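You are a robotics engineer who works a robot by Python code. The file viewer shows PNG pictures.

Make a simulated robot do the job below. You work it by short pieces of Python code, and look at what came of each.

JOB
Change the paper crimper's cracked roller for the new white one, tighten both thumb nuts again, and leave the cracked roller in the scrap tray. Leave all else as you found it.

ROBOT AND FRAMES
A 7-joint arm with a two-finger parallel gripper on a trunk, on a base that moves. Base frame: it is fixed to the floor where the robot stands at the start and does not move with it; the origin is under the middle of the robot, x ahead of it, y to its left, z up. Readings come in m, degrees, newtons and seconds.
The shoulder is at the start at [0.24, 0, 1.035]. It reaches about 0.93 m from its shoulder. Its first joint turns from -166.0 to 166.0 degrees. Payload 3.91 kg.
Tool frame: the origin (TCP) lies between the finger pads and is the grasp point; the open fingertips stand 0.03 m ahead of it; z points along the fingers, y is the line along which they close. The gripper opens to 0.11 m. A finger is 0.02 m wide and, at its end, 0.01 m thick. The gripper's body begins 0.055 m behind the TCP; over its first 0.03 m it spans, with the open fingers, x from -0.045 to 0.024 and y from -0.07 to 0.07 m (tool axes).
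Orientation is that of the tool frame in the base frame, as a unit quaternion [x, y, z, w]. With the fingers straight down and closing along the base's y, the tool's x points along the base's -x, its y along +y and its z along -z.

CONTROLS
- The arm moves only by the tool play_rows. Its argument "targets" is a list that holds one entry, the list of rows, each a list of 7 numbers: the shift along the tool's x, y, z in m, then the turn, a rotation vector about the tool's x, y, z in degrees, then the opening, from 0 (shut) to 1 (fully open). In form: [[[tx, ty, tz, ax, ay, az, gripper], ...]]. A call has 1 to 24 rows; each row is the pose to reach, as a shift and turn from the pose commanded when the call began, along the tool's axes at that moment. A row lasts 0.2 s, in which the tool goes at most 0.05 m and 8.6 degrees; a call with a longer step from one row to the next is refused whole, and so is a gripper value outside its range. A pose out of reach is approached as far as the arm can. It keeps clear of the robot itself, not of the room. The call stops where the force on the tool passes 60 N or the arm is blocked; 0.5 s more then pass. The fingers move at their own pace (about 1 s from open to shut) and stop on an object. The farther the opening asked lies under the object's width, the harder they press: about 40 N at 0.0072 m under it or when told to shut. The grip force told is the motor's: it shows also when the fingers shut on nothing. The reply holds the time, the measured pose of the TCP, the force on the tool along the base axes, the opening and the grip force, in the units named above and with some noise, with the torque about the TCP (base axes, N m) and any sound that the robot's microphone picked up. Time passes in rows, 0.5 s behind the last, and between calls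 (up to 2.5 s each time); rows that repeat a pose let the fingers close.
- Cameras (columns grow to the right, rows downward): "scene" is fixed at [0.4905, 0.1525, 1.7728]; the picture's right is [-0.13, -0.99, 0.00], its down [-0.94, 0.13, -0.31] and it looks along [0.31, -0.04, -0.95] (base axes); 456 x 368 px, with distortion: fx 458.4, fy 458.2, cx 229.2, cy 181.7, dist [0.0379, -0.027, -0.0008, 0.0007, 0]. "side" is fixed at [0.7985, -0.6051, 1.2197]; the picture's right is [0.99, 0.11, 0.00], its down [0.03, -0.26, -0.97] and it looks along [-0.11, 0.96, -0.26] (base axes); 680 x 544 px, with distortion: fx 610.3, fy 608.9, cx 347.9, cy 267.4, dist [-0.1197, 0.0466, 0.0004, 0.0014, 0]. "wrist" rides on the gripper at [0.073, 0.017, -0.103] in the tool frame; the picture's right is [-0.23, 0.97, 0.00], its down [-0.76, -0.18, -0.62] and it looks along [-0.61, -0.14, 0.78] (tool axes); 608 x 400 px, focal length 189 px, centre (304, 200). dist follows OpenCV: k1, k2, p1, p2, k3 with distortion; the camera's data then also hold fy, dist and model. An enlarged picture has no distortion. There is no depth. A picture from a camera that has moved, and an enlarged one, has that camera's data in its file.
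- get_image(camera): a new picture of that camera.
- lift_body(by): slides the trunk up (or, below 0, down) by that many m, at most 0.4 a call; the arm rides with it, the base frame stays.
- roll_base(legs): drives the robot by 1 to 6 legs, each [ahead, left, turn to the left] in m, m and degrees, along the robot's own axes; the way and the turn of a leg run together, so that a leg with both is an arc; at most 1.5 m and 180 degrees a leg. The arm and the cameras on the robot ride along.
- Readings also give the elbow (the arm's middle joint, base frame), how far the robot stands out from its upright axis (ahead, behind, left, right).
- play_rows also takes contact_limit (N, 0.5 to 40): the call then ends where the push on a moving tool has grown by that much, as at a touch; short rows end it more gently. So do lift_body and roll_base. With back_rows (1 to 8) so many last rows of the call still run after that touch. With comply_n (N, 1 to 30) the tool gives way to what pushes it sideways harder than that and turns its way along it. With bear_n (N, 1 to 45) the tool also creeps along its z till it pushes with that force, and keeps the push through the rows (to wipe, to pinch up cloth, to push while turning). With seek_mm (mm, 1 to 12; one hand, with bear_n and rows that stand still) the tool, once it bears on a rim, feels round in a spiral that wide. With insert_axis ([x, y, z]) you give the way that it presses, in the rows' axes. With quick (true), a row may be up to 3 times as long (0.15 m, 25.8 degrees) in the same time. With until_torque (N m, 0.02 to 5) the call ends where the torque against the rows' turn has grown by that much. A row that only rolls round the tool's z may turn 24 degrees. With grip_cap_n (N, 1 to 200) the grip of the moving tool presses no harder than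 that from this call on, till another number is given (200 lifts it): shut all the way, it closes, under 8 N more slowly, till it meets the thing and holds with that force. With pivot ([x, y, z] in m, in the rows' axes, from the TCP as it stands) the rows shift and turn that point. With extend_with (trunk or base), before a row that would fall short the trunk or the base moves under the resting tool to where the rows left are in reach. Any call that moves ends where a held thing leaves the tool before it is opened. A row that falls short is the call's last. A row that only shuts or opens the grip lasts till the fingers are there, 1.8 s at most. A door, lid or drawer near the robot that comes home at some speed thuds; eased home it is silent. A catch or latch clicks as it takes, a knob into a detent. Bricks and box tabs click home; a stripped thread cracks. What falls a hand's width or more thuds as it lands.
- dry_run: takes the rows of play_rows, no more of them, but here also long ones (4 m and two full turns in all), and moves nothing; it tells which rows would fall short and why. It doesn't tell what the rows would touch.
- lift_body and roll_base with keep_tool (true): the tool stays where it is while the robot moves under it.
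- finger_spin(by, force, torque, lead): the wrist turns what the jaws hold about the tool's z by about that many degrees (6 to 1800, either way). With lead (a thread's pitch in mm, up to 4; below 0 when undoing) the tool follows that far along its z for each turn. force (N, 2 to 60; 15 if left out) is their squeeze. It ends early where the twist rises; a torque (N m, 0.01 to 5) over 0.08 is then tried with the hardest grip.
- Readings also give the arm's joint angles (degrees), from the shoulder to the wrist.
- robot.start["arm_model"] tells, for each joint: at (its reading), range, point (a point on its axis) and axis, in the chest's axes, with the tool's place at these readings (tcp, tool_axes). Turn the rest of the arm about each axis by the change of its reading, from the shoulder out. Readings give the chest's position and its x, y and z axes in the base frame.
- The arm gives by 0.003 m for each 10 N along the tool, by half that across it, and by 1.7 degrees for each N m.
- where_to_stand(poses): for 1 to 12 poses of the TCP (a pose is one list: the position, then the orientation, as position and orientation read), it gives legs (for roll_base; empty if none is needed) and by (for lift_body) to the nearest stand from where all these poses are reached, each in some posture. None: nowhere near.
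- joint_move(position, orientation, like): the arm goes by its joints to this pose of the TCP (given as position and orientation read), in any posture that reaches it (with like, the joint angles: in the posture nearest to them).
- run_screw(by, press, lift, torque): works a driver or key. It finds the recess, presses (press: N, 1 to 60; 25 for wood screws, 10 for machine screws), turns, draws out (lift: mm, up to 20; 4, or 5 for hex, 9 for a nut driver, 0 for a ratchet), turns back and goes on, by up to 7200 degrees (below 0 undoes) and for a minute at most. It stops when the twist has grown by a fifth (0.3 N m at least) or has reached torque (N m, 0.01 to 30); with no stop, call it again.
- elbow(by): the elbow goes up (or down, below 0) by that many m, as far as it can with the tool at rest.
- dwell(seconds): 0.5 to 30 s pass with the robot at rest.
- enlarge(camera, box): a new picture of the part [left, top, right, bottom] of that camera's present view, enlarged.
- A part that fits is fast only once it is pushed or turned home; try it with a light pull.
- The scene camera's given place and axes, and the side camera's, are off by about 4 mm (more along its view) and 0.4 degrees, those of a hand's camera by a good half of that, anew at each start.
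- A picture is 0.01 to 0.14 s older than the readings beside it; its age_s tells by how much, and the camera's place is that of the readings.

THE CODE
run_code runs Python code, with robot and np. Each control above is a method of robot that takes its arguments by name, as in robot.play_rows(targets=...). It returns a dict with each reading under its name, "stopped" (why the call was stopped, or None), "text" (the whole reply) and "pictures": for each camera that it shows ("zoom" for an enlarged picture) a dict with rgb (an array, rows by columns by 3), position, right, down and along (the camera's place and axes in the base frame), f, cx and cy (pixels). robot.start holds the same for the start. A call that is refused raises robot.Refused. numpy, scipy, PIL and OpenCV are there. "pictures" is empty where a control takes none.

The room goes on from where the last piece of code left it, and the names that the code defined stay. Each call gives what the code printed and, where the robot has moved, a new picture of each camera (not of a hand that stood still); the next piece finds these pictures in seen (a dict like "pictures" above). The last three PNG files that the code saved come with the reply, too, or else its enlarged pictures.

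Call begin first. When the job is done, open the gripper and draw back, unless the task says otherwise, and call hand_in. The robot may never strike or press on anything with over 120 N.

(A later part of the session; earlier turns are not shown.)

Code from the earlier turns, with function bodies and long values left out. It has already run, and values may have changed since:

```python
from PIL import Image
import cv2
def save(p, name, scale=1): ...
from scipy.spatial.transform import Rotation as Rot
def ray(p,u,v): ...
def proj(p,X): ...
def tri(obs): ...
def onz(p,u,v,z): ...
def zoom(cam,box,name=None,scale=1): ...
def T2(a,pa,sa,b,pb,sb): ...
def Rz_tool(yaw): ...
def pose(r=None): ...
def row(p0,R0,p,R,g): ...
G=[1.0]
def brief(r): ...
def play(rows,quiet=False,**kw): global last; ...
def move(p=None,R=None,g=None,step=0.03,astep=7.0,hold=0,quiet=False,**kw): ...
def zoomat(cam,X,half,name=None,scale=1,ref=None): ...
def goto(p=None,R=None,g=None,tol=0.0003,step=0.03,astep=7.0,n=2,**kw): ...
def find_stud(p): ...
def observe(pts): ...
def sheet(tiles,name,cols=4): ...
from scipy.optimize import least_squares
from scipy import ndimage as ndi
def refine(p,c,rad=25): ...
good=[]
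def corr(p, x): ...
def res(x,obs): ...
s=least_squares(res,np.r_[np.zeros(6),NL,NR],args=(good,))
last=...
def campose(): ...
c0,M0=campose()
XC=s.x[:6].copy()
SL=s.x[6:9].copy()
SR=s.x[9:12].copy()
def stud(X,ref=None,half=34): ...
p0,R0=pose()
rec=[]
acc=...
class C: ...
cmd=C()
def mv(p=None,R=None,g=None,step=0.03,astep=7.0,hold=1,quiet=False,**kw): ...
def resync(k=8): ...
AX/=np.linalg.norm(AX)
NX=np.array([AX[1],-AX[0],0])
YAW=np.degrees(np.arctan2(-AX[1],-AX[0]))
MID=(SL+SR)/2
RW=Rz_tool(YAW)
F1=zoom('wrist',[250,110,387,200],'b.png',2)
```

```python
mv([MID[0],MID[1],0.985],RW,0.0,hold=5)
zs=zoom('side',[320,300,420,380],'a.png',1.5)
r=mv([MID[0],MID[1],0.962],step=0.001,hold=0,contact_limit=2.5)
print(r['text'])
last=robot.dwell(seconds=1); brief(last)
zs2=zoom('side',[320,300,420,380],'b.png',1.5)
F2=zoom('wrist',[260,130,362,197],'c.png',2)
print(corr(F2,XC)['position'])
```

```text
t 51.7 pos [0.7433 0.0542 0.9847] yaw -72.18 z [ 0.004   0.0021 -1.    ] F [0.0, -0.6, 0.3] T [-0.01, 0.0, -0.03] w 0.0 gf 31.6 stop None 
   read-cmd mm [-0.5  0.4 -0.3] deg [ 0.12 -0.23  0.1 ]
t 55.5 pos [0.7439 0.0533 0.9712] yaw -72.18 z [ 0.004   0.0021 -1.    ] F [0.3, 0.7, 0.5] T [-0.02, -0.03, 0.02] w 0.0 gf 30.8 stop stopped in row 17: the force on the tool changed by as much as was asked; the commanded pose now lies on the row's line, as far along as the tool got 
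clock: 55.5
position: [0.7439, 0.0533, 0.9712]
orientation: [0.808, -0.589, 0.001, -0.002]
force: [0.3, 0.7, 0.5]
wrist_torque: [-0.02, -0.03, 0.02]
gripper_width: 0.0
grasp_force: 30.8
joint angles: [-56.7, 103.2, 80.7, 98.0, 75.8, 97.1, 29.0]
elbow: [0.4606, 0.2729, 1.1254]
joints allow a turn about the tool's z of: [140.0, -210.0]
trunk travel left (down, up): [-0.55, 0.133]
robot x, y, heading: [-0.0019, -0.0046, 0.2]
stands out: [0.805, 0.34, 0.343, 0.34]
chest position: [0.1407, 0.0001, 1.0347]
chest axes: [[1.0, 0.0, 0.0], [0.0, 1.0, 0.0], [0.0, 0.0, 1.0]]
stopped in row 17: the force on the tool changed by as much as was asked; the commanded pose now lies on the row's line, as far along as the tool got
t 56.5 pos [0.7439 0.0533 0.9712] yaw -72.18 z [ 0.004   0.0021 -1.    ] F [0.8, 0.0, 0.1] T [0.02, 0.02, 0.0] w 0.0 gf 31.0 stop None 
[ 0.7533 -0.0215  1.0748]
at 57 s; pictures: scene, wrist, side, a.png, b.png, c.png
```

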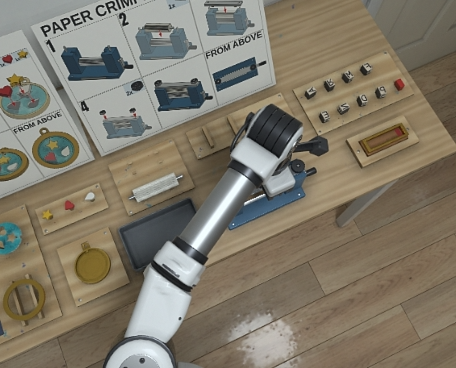

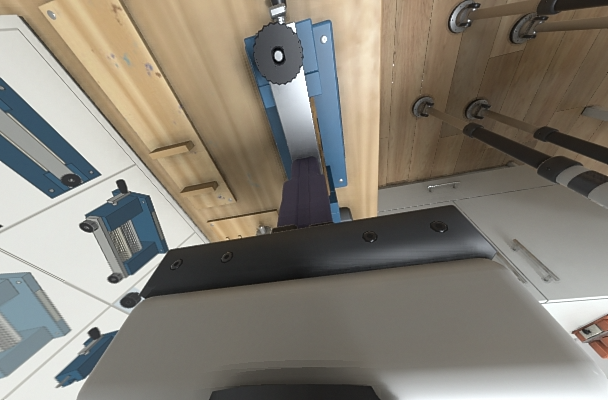

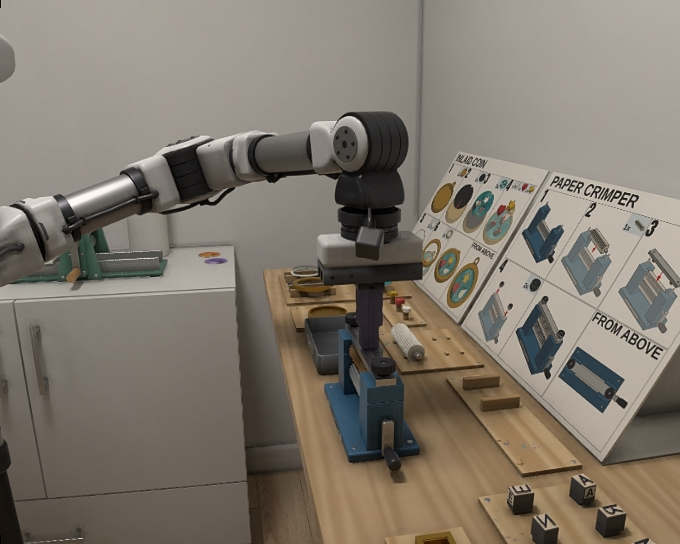

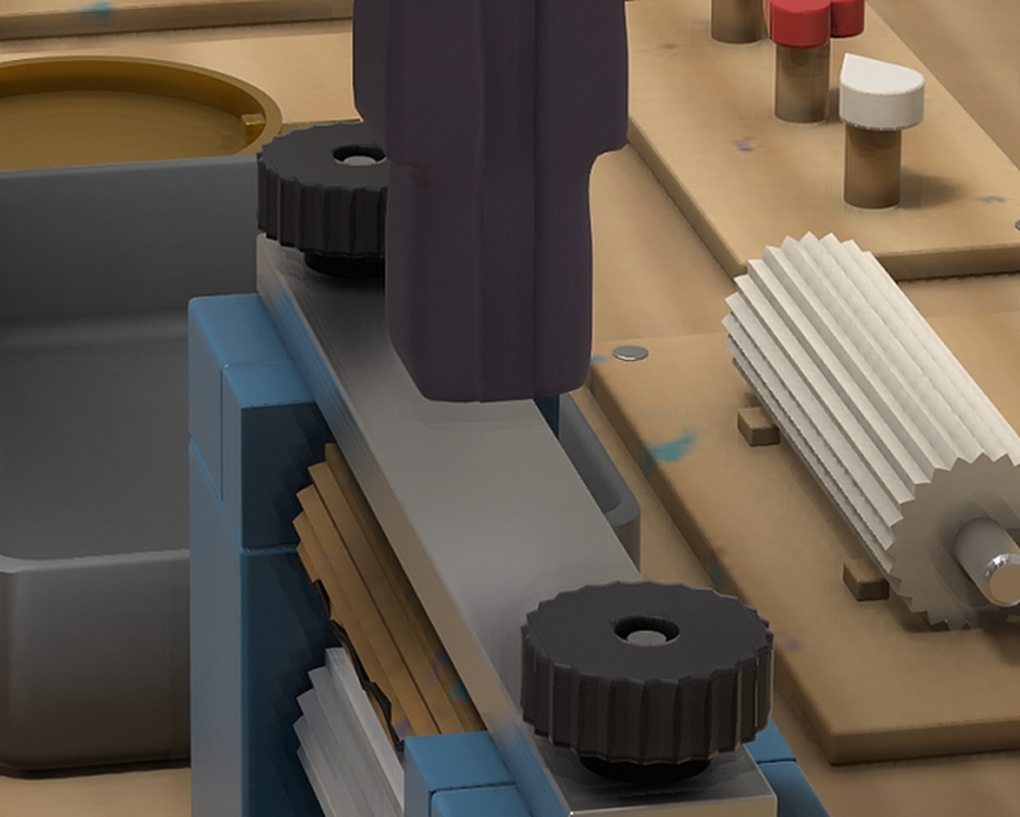

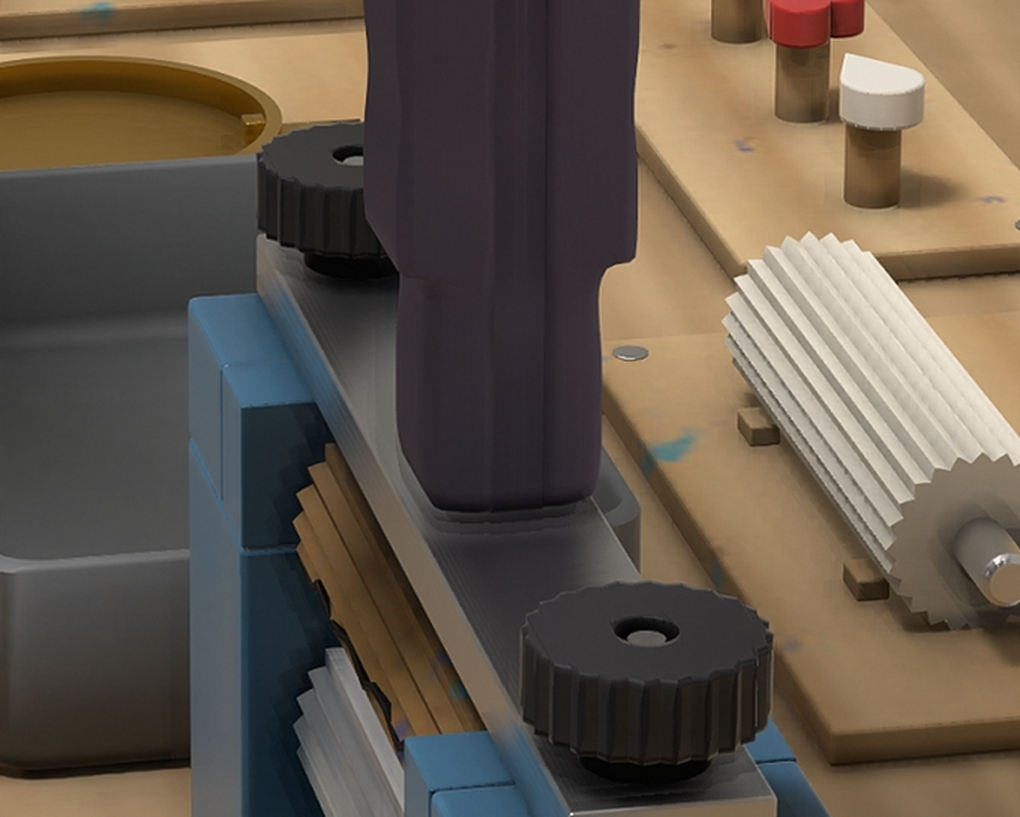

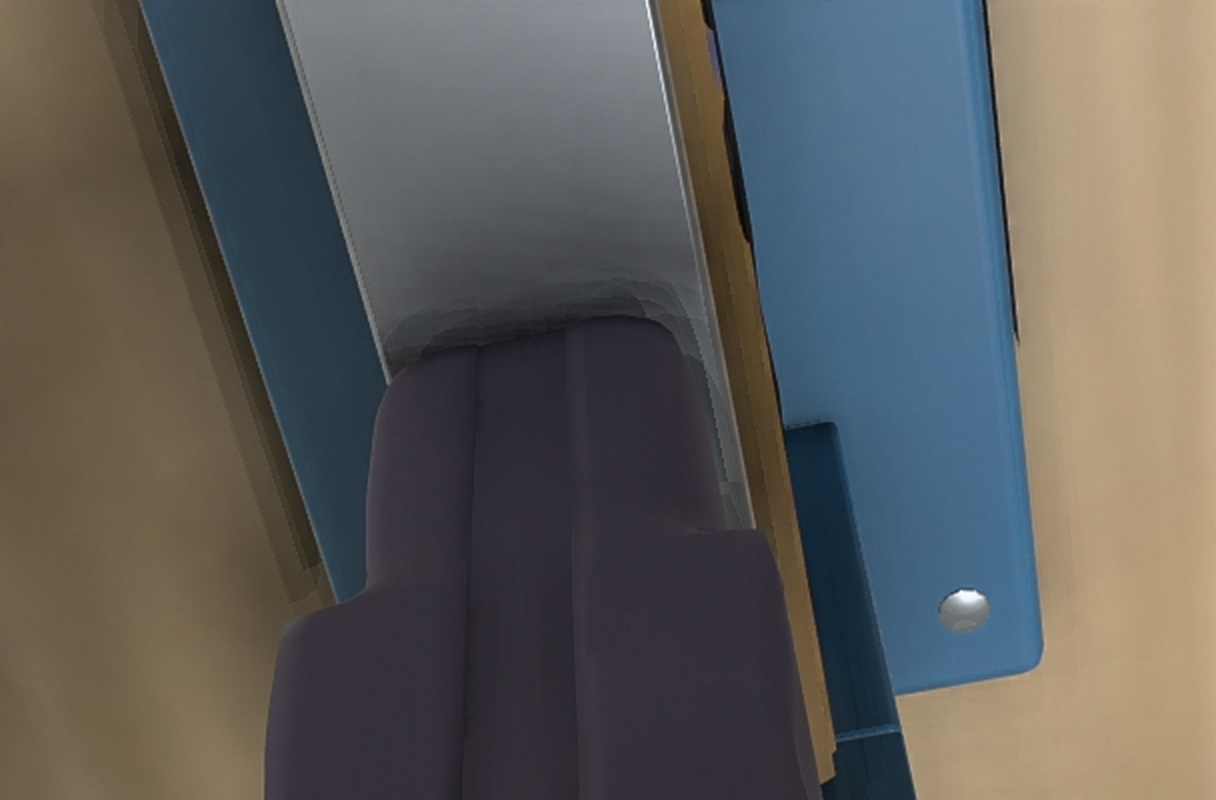

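```python
cmd.p=np.array([MID[0],MID[1],0.971]); cmd.R=RW.copy()
mv([MID[0],MID[1],1.005],RW,0.36,hold=3)
def res(x,obs):
    o=[]
    for n,z,c,ps in obs:
        X=x[6:9] if n=='L' else x[9:12]
        O,d=ray(corr(z,x),*c); e=(X-O)-d*((X-O)@d); o+=list(e/0.0005)
    o+=list(x[:3]/0.003)+list(x[3:6]/np.radians(0.3))+[(x[8]-0.954)/0.0005,(x[11]-0.954)/0.0005]
    return np.array(o)
for P,yaw in [((SR[0],SR[1],1.0),YAW),((SR[0],SR[1],1.0),YAW-90),((SR[0],SR[1],1.0),YAW),((SR[0],SR[1],1.0),YAW+90),((SR[0],SR[1],1.0),YAW+180),((SR[0],SR[1],1.0),YAW+90),((SR[0],SR[1],1.0),YAW)]:
    mv(P,Rz_tool(yaw),quiet=True,hold=2)
    z,c,a=stud(SR); good.append(('R',z,c,pose())); print(yaw,c,a,onz(corr(z,XC),*c,0.954),(cmd.errs[-1][:3]*1000).round(1),cmd.errs[-1][3:].round(2))
s=least_squares(res,np.r_[XC,SL,SR],args=(good,))
print(s.x[:3],np.degrees(s.x[3:6]),s.x[6:9],s.x[9:12],np.linalg.norm(s.x[6:9]-s.x[9:12]))
print((s.fun[:-8]*0.5).reshape(-1,3).round(2))
XC=s.x[:6].copy(); SL=s.x[6:9].copy(); SR=s.x[9:12].copy()
CT=np.mean([R.T@(corr(z,XC)['position']-p) for n,z,c,(p,R) in good],0)
MT=Rot.from_matrix([R.T@np.stack([corr(z,XC)[k] for k in('right','down','along')],1) for n,z,c,(p,R) in good]).mean().as_matrix()
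print(CT,MT)
def tcam(z):
    q=dict(z); q['position']=CT; q['right'],q['down'],q['along']=MT.T; return q
print(onz(tcam(F1),290/2,470/2,0.03),onz(tcam(F1),677/2,388/2,0.03))
save(z,'a.png')
```

```text
t 57.6 pos [0.7433 0.0547 1.0043] yaw -72.18 z [ 0.004   0.0021 -1.    ] F [-0.5, 0.6, 0.5] T [-0.02, -0.01, 0.01] w 0.0398 gf 0.0 stop None 
   read-cmd mm [-0.5  0.9 -0.7] deg [ 0.12 -0.23  0.1 ]
-72.27939713949917 [308.14   202.0405] 543 [ 0.766  -0.0179  0.954 ] [-0.8 -1.1 -0.9] [ 0.19 -0.14  0.1 ]
-162.27939713949917 [304.125  196.7699] 552 [ 0.7656 -0.0169  0.954 ] [ 0.8  0.3 -2.2] [ 0.02 -0.11 -0.34]
-72.27939713949917 [312.7584 201.8127] 534 [ 0.7654 -0.0176  0.954 ] [ 0.8 -0.2 -1.9] [ 0.25 -0.04 -0.06]
17.720602860500833 [302.7445 207.7385] 501 [ 0.766  -0.0169  0.954 ] [ 0.  -0.2  0.9] [ 0.02 -0.11  0.11]
107.72060286050083 [309.0957 197.4822] 533 [ 0.7672 -0.0164  0.954 ] [-1.4 -0.2  0. ] [ 0.09 -0.07  0.1 ]
17.720602860500833 [295.5594 218.1516] 488 [ 0.7642 -0.016   0.954 ] [-1.2 -0.4  0.3] [ 0.39 -0.29 -0.23]
-72.27939713949917 [307.1777 205.3894] 529 [ 0.766  -0.0172  0.954 ] [-0.9 -0.4  0.3] [ 0.41 -0.02  0.01]
[-0.0027  0.0006 -0.0024] [-0.266   0.2209  0.0718] [0.7213 0.1247 0.9537] [ 0.7659 -0.017   0.9542] 0.1484814996084243
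[[-0.71  0.21  0.27]
 [-0.24  0.15 -0.01]
 [-0.29  0.15  0.11]
 [ 0.12  0.17  0.08]
 [-0.73  0.05  0.34]
 [-0.01  0.31 -0.01]
 [ 0.29  0.08 -0.03]
 [-0.41 -0.35  0.21]
 [-0.35  0.17 -0.08]
 [ 1.13 -0.4  -0.26]
 [ 0.04  0.47  0.23]
 [ 0.01 -0.09 -0.  ]
 [ 0.56  0.3   0.11]
 [ 0.23 -0.06 -0.11]
 [-1.25 -0.2   0.02]
 [ 1.66 -0.91 -0.79]
 [-0.05 -0.06 -0.03]]
[ 0.0749  0.0144 -0.105 ] [[-0.2256 -0.7582 -0.6117]
 [ 0.9742 -0.1781 -0.1385]
 [-0.004  -0.6272  0.7788]]
[ 0.0095 -0.0175  0.03  ] [0.0094 0.0173 0.03  ]
at 77 s; pictures: scene, wrist, side, a.png
```

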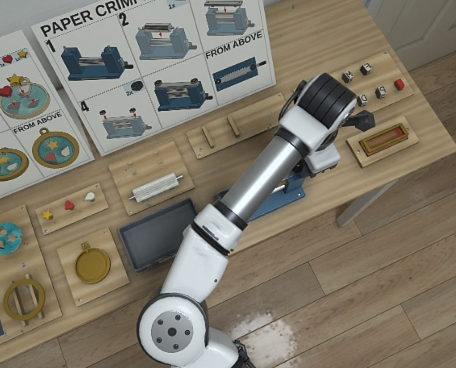

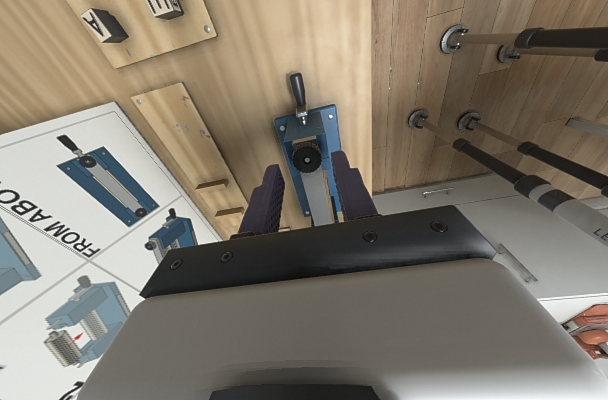

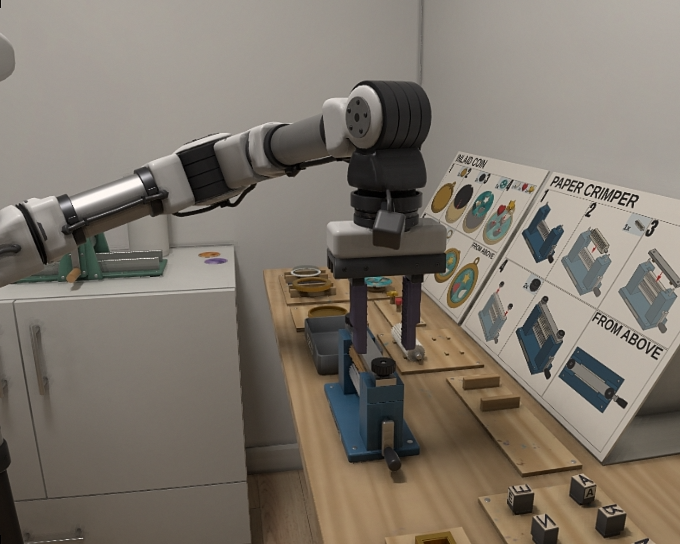

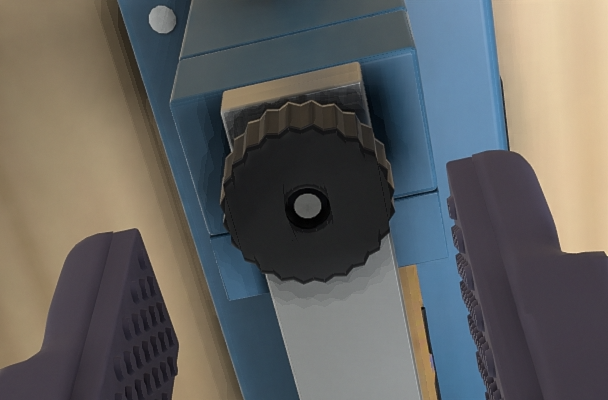

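```python
resync(7)
def stud_tool(zt,guess=(0,0)):
    """stud centre in the tool frame, assuming it lies at tool-z zt"""
    ref=robot.get_image(camera='wrist')['pictures']['wrist']
    X=np.array([guess[0],guess[1],zt]); u,v=proj(tcam(ref),X)
    z=zoom('wrist',[round(u-51),round(v-34),round(u+51),round(v+34)])
    c=proj(tcam(z),X)
    g=cv2.GaussianBlur(np.asarray(z['rgb']).astype(float).mean(2),(0,0),5)
    x,y=int(c[0]),int(c[1]); w=g[y-25:y+25,x-25:x+25]; iy,ix=np.unravel_index(w.argmax(),w.shape)
    c2,a=refine(z,(x-25+ix,y-25+iy),rad=30)
    return onz(tcam(z),*c2,zt),z,c2,a
r=mv([SR[0],SR[1],0.9745],RW,0.33,step=0.005,hold=2,contact_limit=5)
X,z,c,a=stud_tool(0.9745-0.954); print(X*1000,c,a); save(z,'a.png')
SB=[335,320,435,400]
zoom('side',SB,'b.png',1.5)
```

```text
resync [-0.36 -0.31 -0.5 ] [ 0.2  -0.11 -0.05]
t 79.2 pos [ 0.766  -0.0177  0.9741] yaw -72.18 z [-0.0012 -0.0016 -1.    ] F [0.7, 0.3, 0.1] T [0.0, 0.03, 0.01] w 0.0361 gf 0.2 stop None 
   read-cmd mm [ 0.1 -0.7 -0.4] deg [-0.09  0.07  0.1 ]
[-1.0155  0.4544 20.5   ] [309.4844 205.0732] 642
at 79 s; pictures: scene, wrist, side, a.png, b.png
```

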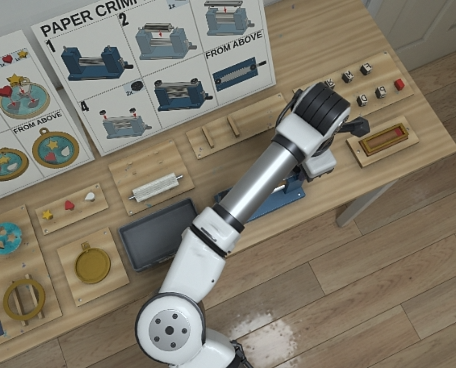

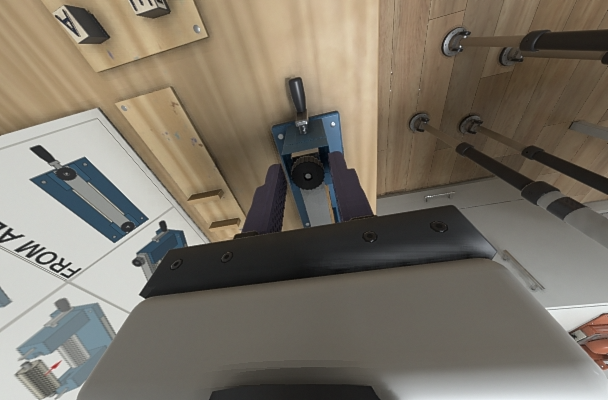

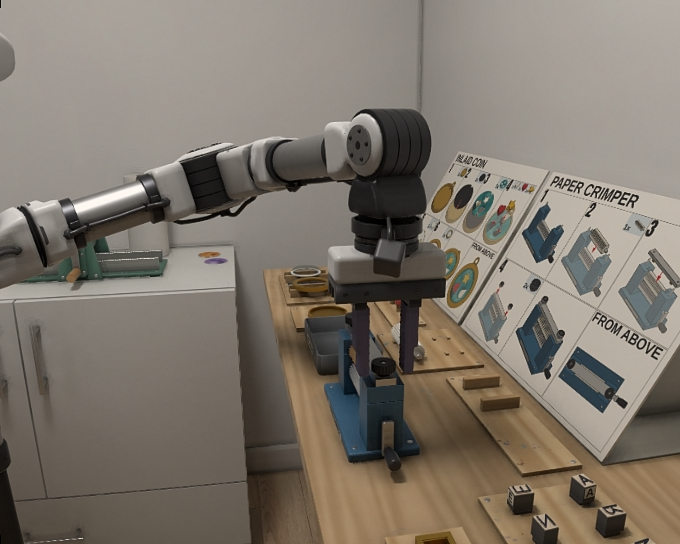

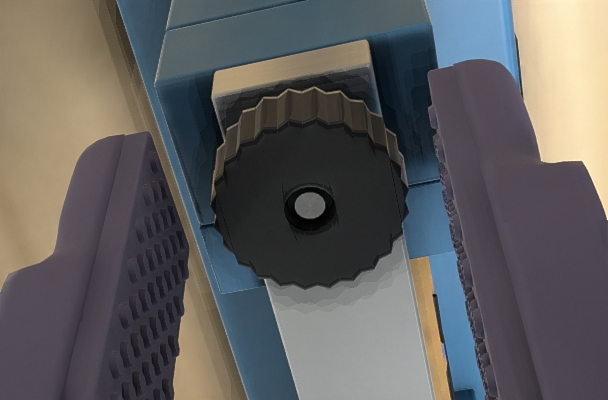

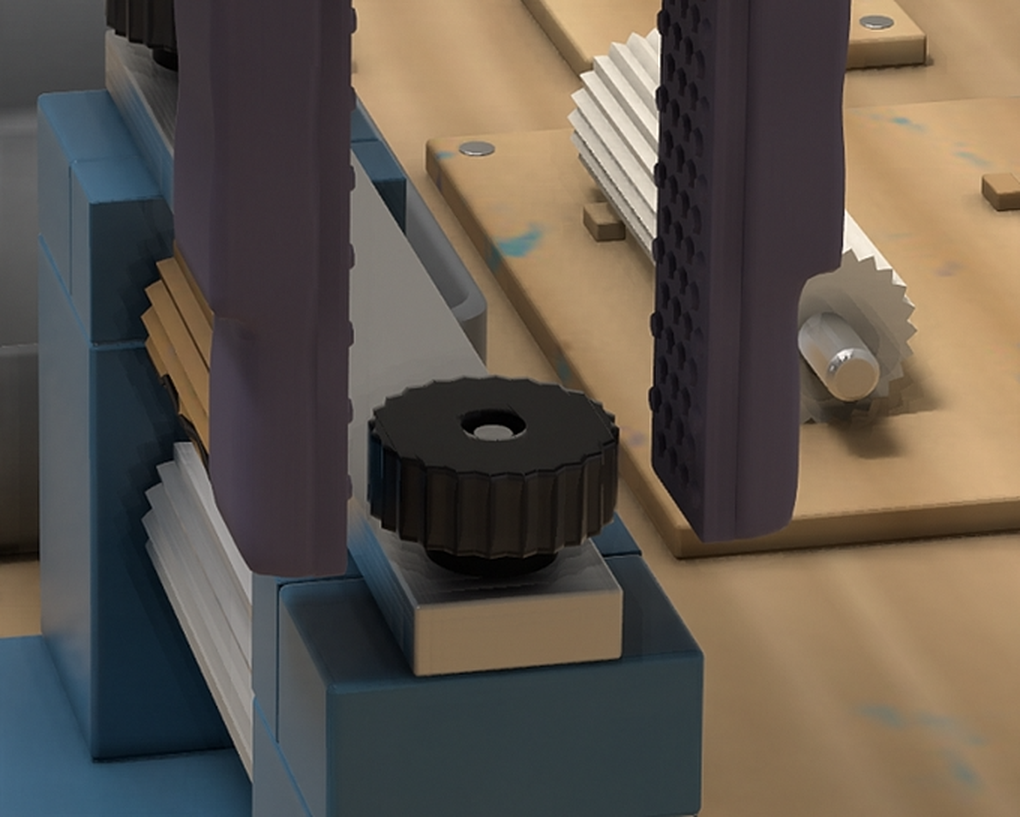

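```python
def center(zt,tol=0.0004,n=6):
    for i in range(n):
        X,z,c,a=stud_tool(zt); print('  off',(X[:2]*1000).round(2),a)
        if np.linalg.norm(X[:2])<tol: break
        k=0.8 if i==0 else 0.6
        mv(cmd.p+cmd.R@np.array([X[0],X[1],0])*k,quiet=True,hold=2)
    return z
z=center(0.0205)
last=robot.dwell(seconds=1); brief(last)
mv(g=0.0,hold=6,grip_cap_n=40)
last=robot.dwell(seconds=1); brief(last)
for i in range(6):
    r=mv(R=cmd.R@Rot.from_euler('z',-3,degrees=True).as_matrix(),hold=2,quiet=True); brief(r)
X,z,c,a=stud_tool(0.0205); print(X*1000); save(z,'a.png')
zoom('side',SB,'b.png',1.5)
```

```text
off [-1.02  0.45] 642
  off [0.03 0.92] 657
  off [0.41 0.  ] 656
  off [ 0.42 -0.01] 653
  off [-0.49 -0.44] 650
  off [ 0.5  -0.01] 649
t 84.4 pos [ 0.7657 -0.0176  0.9747] yaw -72.18 z [-0.0012 -0.0016 -1.    ] F [0.2, -1.5, 0.1] T [0.0, 0.0, -0.01] w 0.0361 gf 0.1 stop None 
t 86.4 pos [ 0.7655 -0.0177  0.9747] yaw -72.18 z [-0.0012 -0.0016 -1.    ] F [-0.3, -0.8, -0.3] T [-0.02, 0.03, -0.03] w 0.0238 gf 40.4 stop None 
   read-cmd mm [ 0.3 -0.8  0.2] deg [-0.09  0.07  0.1 ]
t 87.4 pos [ 0.7655 -0.0177  0.9747] yaw -72.18 z [-0.0012 -0.0016 -1.    ] F [0.0, -0.4, -0.4] T [0.01, 0.03, -0.01] w 0.0238 gf 39.8 stop None 
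t 88.1 pos [ 0.7654 -0.0177  0.9747] yaw -69.64 z [ 0.0005 -0.0028 -1.    ] F [-1.3, -2.2, 0.1] T [0.02, 0.0, -0.08] w 0.0238 gf 40.6 stop None 
t 89.2 pos [ 0.7654 -0.0177  0.9747] yaw -66.33 z [-0.0011 -0.0017 -1.    ] F [-0.8, 0.2, 0.6] T [0.01, -0.03, -0.01] w 0.0238 gf 39.9 stop None 
t 89.9 pos [ 0.7654 -0.0177  0.9747] yaw -63.60 z [ 0.0006 -0.0028 -1.    ] F [-5.0, 0.4, -0.3] T [0.01, -0.05, -0.07] w 0.0238 gf 39.8 stop None 
t 90.6 pos [ 0.7654 -0.0177  0.9748] yaw -60.67 z [-0.0045  0.0003 -1.    ] F [-4.4, 1.5, -0.1] T [-0.12, 0.01, -0.03] w 0.0238 gf 40.3 stop None 
t 91.3 pos [ 0.7654 -0.0177  0.9748] yaw -57.39 z [-0.0019 -0.0035 -1.    ] F [-0.8, -0.8, -2.1] T [-0.02, -0.05, -0.11] w 0.0238 gf 39.5 stop None 
t 92.0 pos [ 0.7654 -0.0177  0.9748] yaw -54.51 z [-0.0036 -0.0026 -1.    ] F [-3.0, -0.1, -2.9] T [-0.04, -0.01, -0.04] w 0.0238 gf 40.2 stop None 
[ 0.4589 -0.2658 20.5   ]
at 92 s; pictures: scene, wrist, side, a.png, b.png
```

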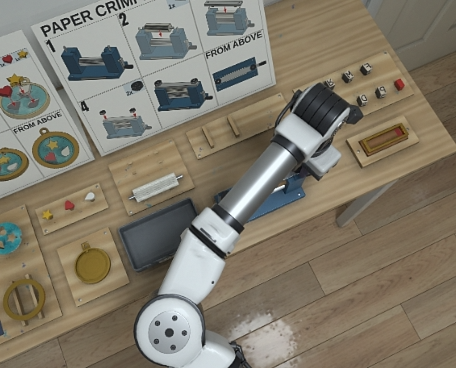

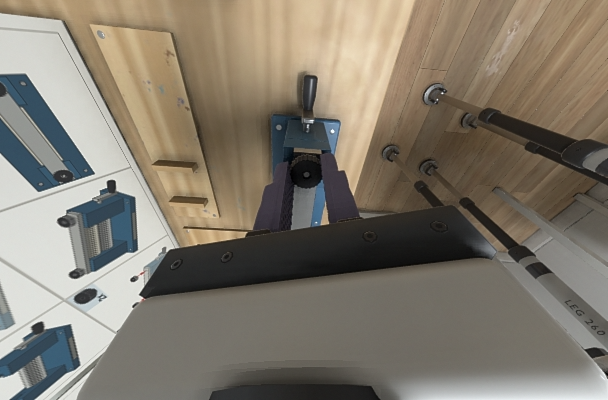

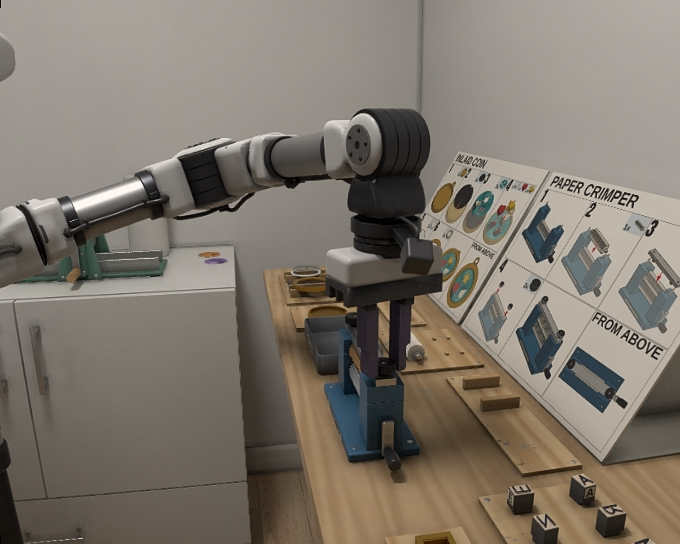

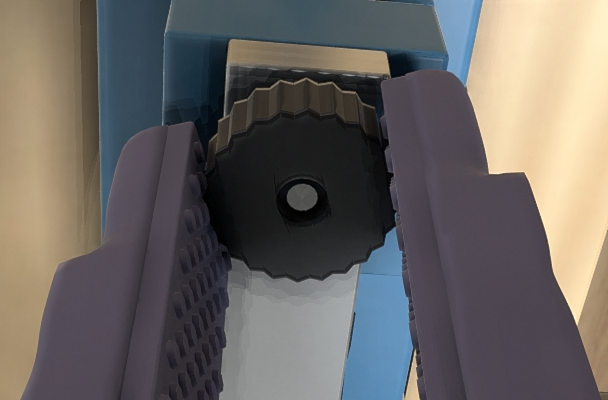

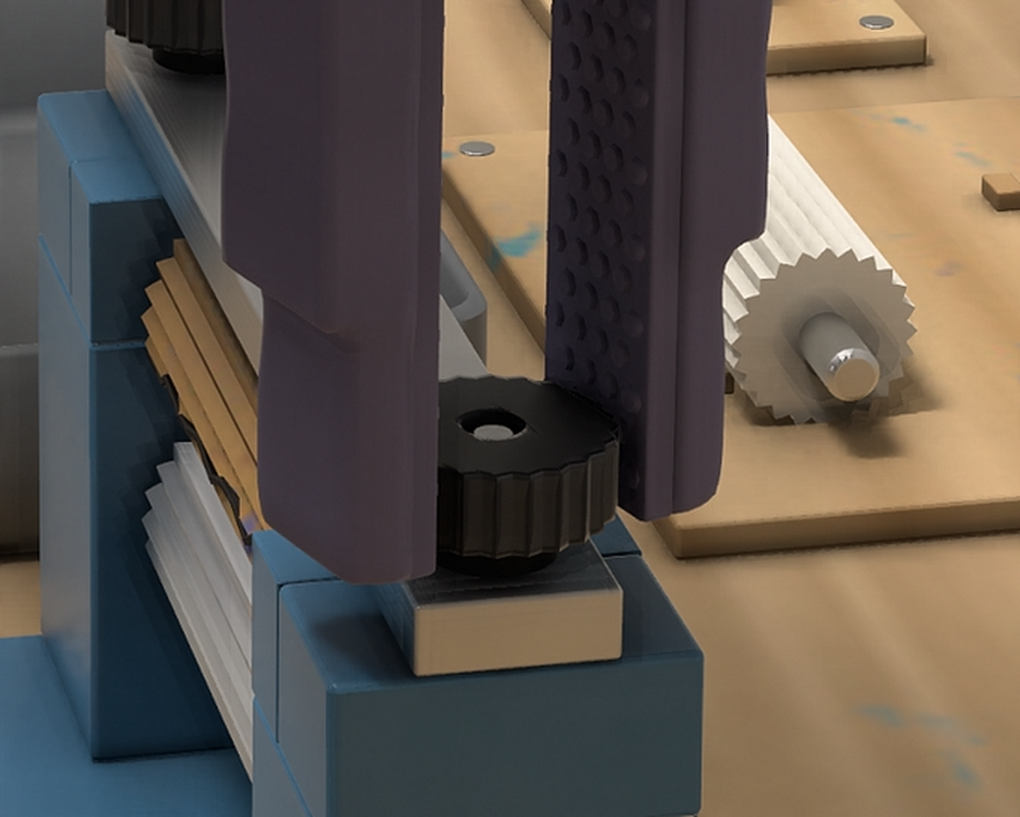

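```python
last=robot.finger_spin(by=-720,force=15,lead=-1.0); print(last['text'])
zs=zoom('side',SB,'b.png',1.5)
X,z,c,a=stud_tool(0.0205); print(X*1000); save(z,'a.png')
```

```text
clock: 153.7
position: [0.7644, -0.0194, 0.9774]
orientation: [0.891, -0.455, -0.007, 0.0]
force: [0.2, -0.4, 0.9]
mean force: [0.02, 0.32, 0.11]
wrist_torque: [-0.01, -0.01, 0.01]
gripper_width: 0.0383
grasp_force: 0.1
joint angles: [-46.0, 104.8, 82.4, 92.6, 74.5, 97.5, 5.6]
elbow: [0.5052, 0.2264, 1.1317]
trunk travel left (down, up): [-0.55, 0.133]
robot x, y, heading: [-0.0019, -0.0046, 0.2]
stands out: [0.826, 0.34, 0.34, 0.34]
chest position: [0.1404, -0.0005, 1.035]
chest axes: [[1.0, 0.0, 0.0], [0.0, 1.0, 0.0], [0.0, 0.0, 1.0]]
fingers rolled: -720.0
strokes: 6
[-0.0067 -0.1276 20.5   ]
at 154 s; pictures: scene, wrist, side, b.png, a.png
```

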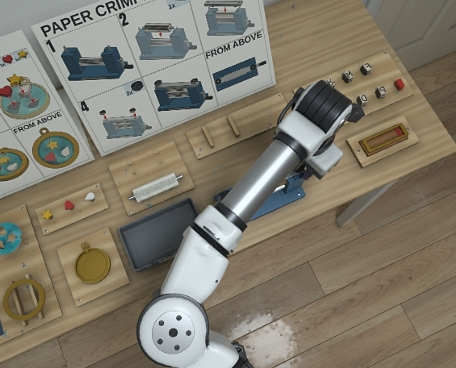

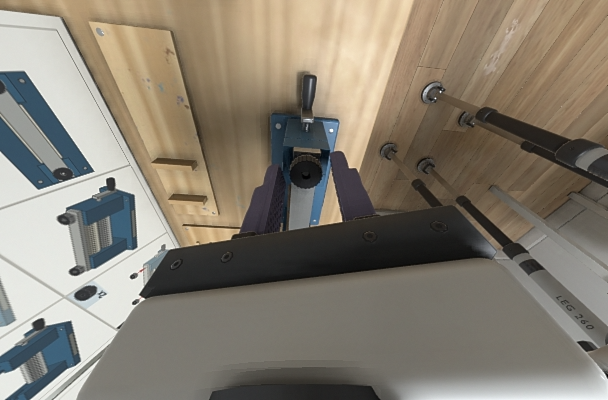

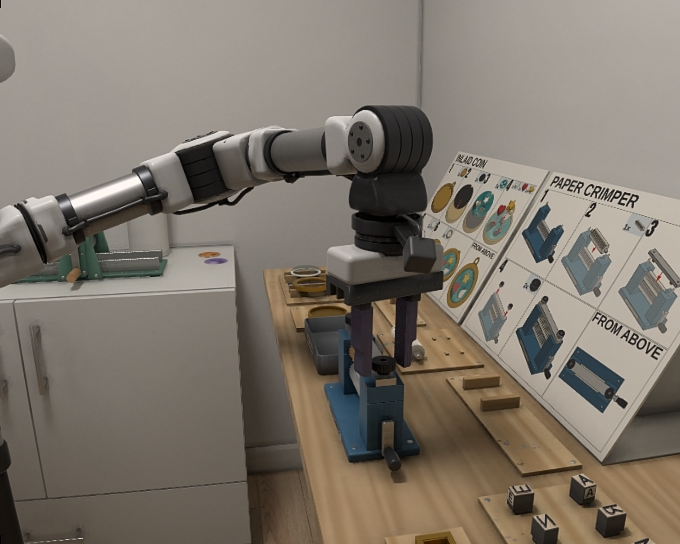

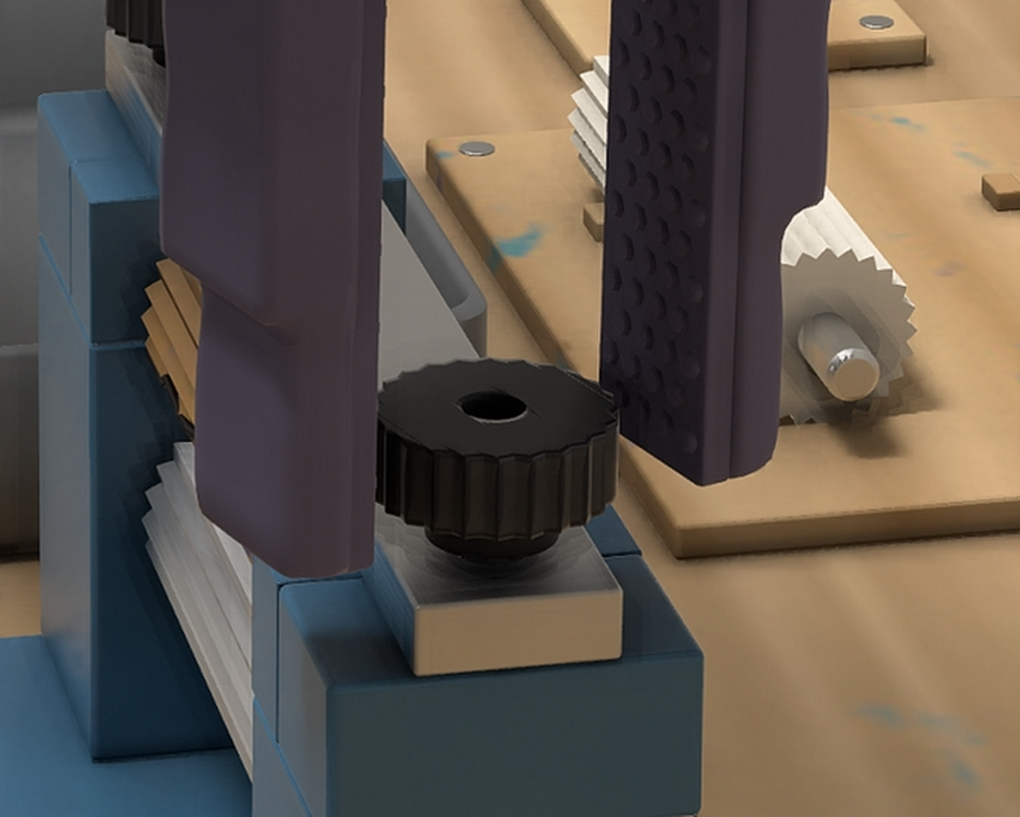

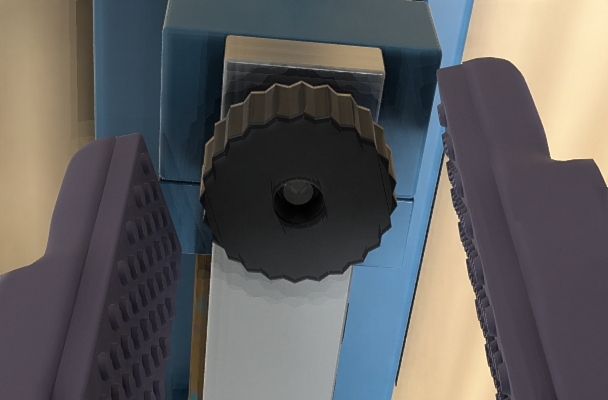

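```python
def adopt():
    cmd.p,cmd.R=pose(); cmd.errs=[]
def nut_top_tool(zt,guess=(0,0),z=None,show=None):
    """fit a knurled top (radius about 12.3 mm) at tool-z zt; returns a rectified picture for checking"""
    if z is None:
        ref=robot.get_image(camera='wrist')['pictures']['wrist']
        u,v=proj(tcam(ref),[guess[0],guess[1],zt]); z=zoom('wrist',[round(u-51),round(v-34),round(u+51),round(v+34)])
    return rect(tcam(z),[0,0,zt],[0,1,0],[-1,0,0],0.022,0.022,20000,show)
def rect(p,O,ex,ey,hx,hy,ppm,name=None,grid=None,gamma=0.6):
    O=np.array(O,float); ex=np.array(ex,float); ey=np.array(ey,float)
    xs=np.arange(-hx,hx,1/ppm); ys=np.arange(-hy,hy,1/ppm)
    P=O+xs[None,:,None]*ex+ys[:,None,None]*ey-np.array(p['position'])
    zz=P@np.array(p['along']); U=p['cx']+p['f']*(P@np.array(p['right']))/zz; V=p['cy']+p['f']*(P@np.array(p['down']))/zz
    im=cv2.remap(np.asarray(p['rgb']).astype(np.uint8),U.astype(np.float32),V.astype(np.float32),cv2.INTER_CUBIC)
    im=(255*(im/255.)**gamma).astype(np.uint8)
    if name:
        o=im.copy(); c=(int(hx*ppm),int(hy*ppm))
        if grid is None:
            cv2.drawMarker(o,c,(255,0,0),cv2.MARKER_CROSS,30,1)
            for rr in (0.0033,0.0128): cv2.circle(o,c,int(rr*ppm),(0,255,0),1)
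        else:
            for k in range(-int(hx/grid),int(hx/grid)+1): cv2.line(o,(int(c[0]+k*grid*ppm),0),(int(c[0]+k*grid*ppm),o.shape[0]),(255,0,0) if k==0 else (0,200,0),1)
            for k in range(-int(hy/grid),int(hy/grid)+1): cv2.line(o,(0,int(c[1]+k*grid*ppm)),(o.shape[1],int(c[1]+k*grid*ppm)),(255,0,0) if k==0 else (0,200,0),1)
        Image.fromarray(o).save(name)
    return im
adopt(); G[0]=0.34
mv([SR[0]-0.0003,SR[1]-0.0003,0.9765],RW,hold=2)
mv(hold=2)
nut_top_tool(0.0195,show='a.png')
zs=zoom('side',SB,'b.png',1.5)
```

```text
t 154.8 pos [ 0.7661 -0.0152  0.9766] yaw -72.59 z [ 0.002 -0.004 -1.   ] F [1.3, -0.4, 0.3] T [0.02, 0.02, -0.01] w 0.0383 gf 0.0 stop None 
   read-cmd mm [0.5 2.1 0.1] deg [-0.23 -0.12 -0.31]
t 155.5 pos [ 0.766  -0.0154  0.9768] yaw -72.43 z [ 0.002 -0.004 -1.   ] F [-0.1, 0.0, 0.8] T [0.01, 0.01, 0.0] w 0.0383 gf 0.1 stop None 
   read-cmd mm [0.4 1.9 0.3] deg [-0.23 -0.12 -0.15]
at 156 s; pictures: scene, wrist, side, a.png, b.png
```

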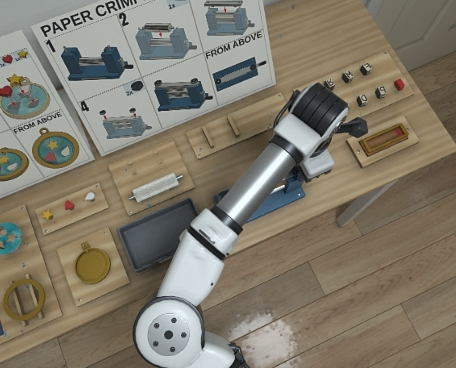

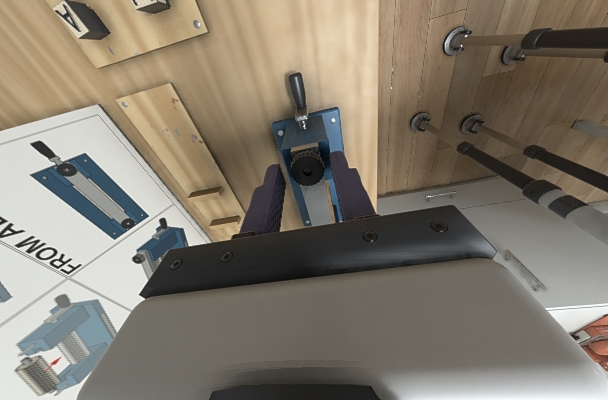

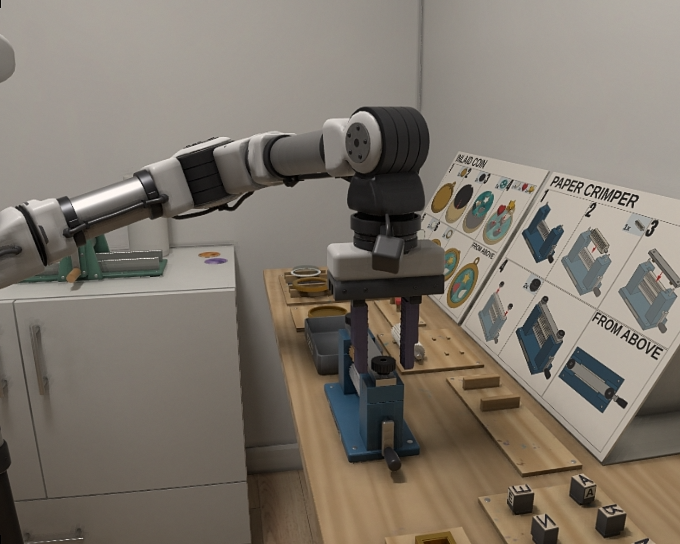

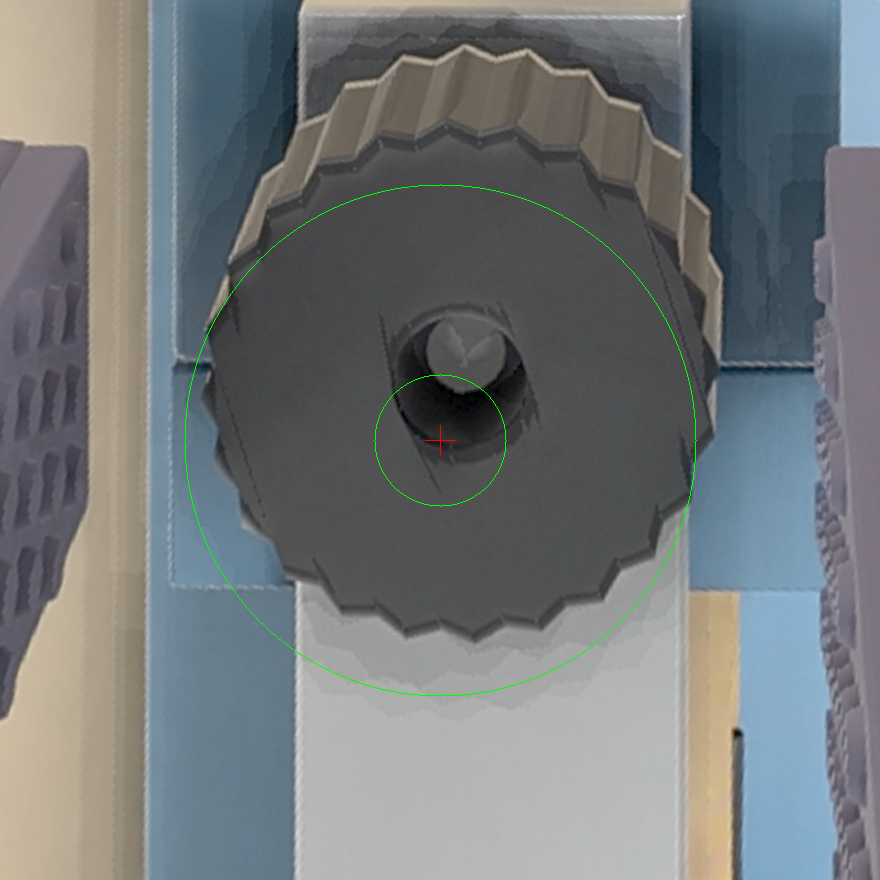

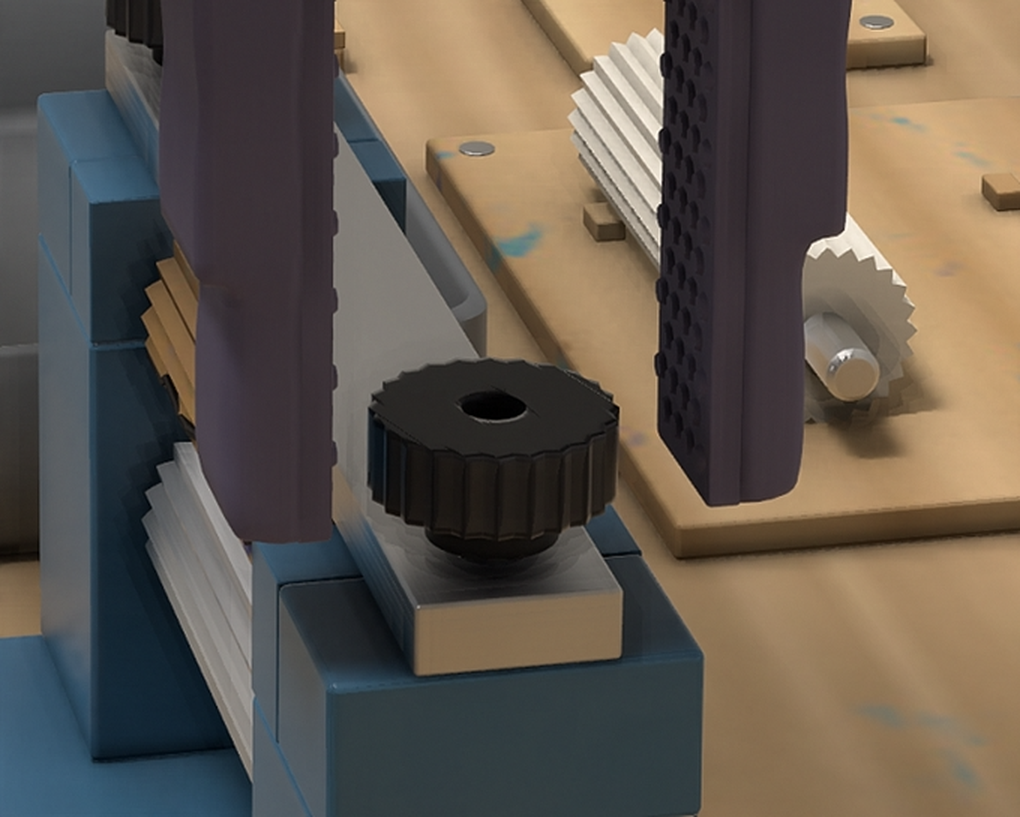

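```python
def fit_nut(im,ppm=20000,rad=0.0124,search=0.007):
    k=4; g=cv2.resize(im.astype(np.float32),None,fx=1/k,fy=1/k,interpolation=cv2.INTER_AREA); pp=ppm/k
    g=cv2.GaussianBlur(g[...,0]*0.6+g[...,1]*0.4,(0,0),1.5)
    c0=np.array([g.shape[1],g.shape[0]])/2-0.5+0.5/k
    th=np.radians(np.arange(0,360,3)); dv=np.stack([np.cos(th),np.sin(th)],1)
    w=np.where(np.sin(th)>-0.1,1.0,0.6)
    def score(c):
        prof=[ndi.map_coordinates(g,(c+dv*(rad+d)*pp).T[::-1],order=1,mode='nearest') for d in(-0.0012,-0.0006,-0.0002,0.0002,0.0006,0.0012)]
        ref=np.median(prof[0]); f=[np.clip((p-ref)/25,0,1) for p in prof]
        return (w*(f[3]+f[4]+f[5]-f[0]-f[1]-f[2])).sum()
    best=max(((score(c0+[dx,dy]),dx,dy) for dx in np.arange(-search*pp,search*pp,2) for dy in np.arange(-search*pp,search*pp,2)))
    best=max(((score(c0+[dx,dy]),dx,dy) for dx in best[1]+np.arange(-2,2.1,.25) for dy in best[2]+np.arange(-2,2.1,.25)))
    return np.array([-best[2]/pp,best[1]/pp]),best[0]
def center_nut(zt,tol=0.0005,n=6,show='a.png'):
    for i in range(n):
        X,sc=fit_nut(nut_top_tool(zt,show=show)); print('  off',(X*1000).round(2),round(sc))
        if np.linalg.norm(X)<tol or i==n-1: break
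        k=1.0 if np.linalg.norm(X)>0.0015 else 0.6
        mv(cmd.p+cmd.R@np.array([X[0],X[1],0])*k,quiet=True,hold=2)
    return X
center_nut(0.0195)
print(cmd.p,SR)
```

```text
off [3.1  1.05] 189
  off [-0.85  0.2 ] 195
  off [-0.85  0.2 ] 195
  off [-0.5  -0.65] 193
  off [0.15 0.4 ] 194
[ 0.7653 -0.0192  0.9765] [ 0.7659 -0.017   0.9542]
at 158 s; pictures: scene, wrist, side, a.png
```

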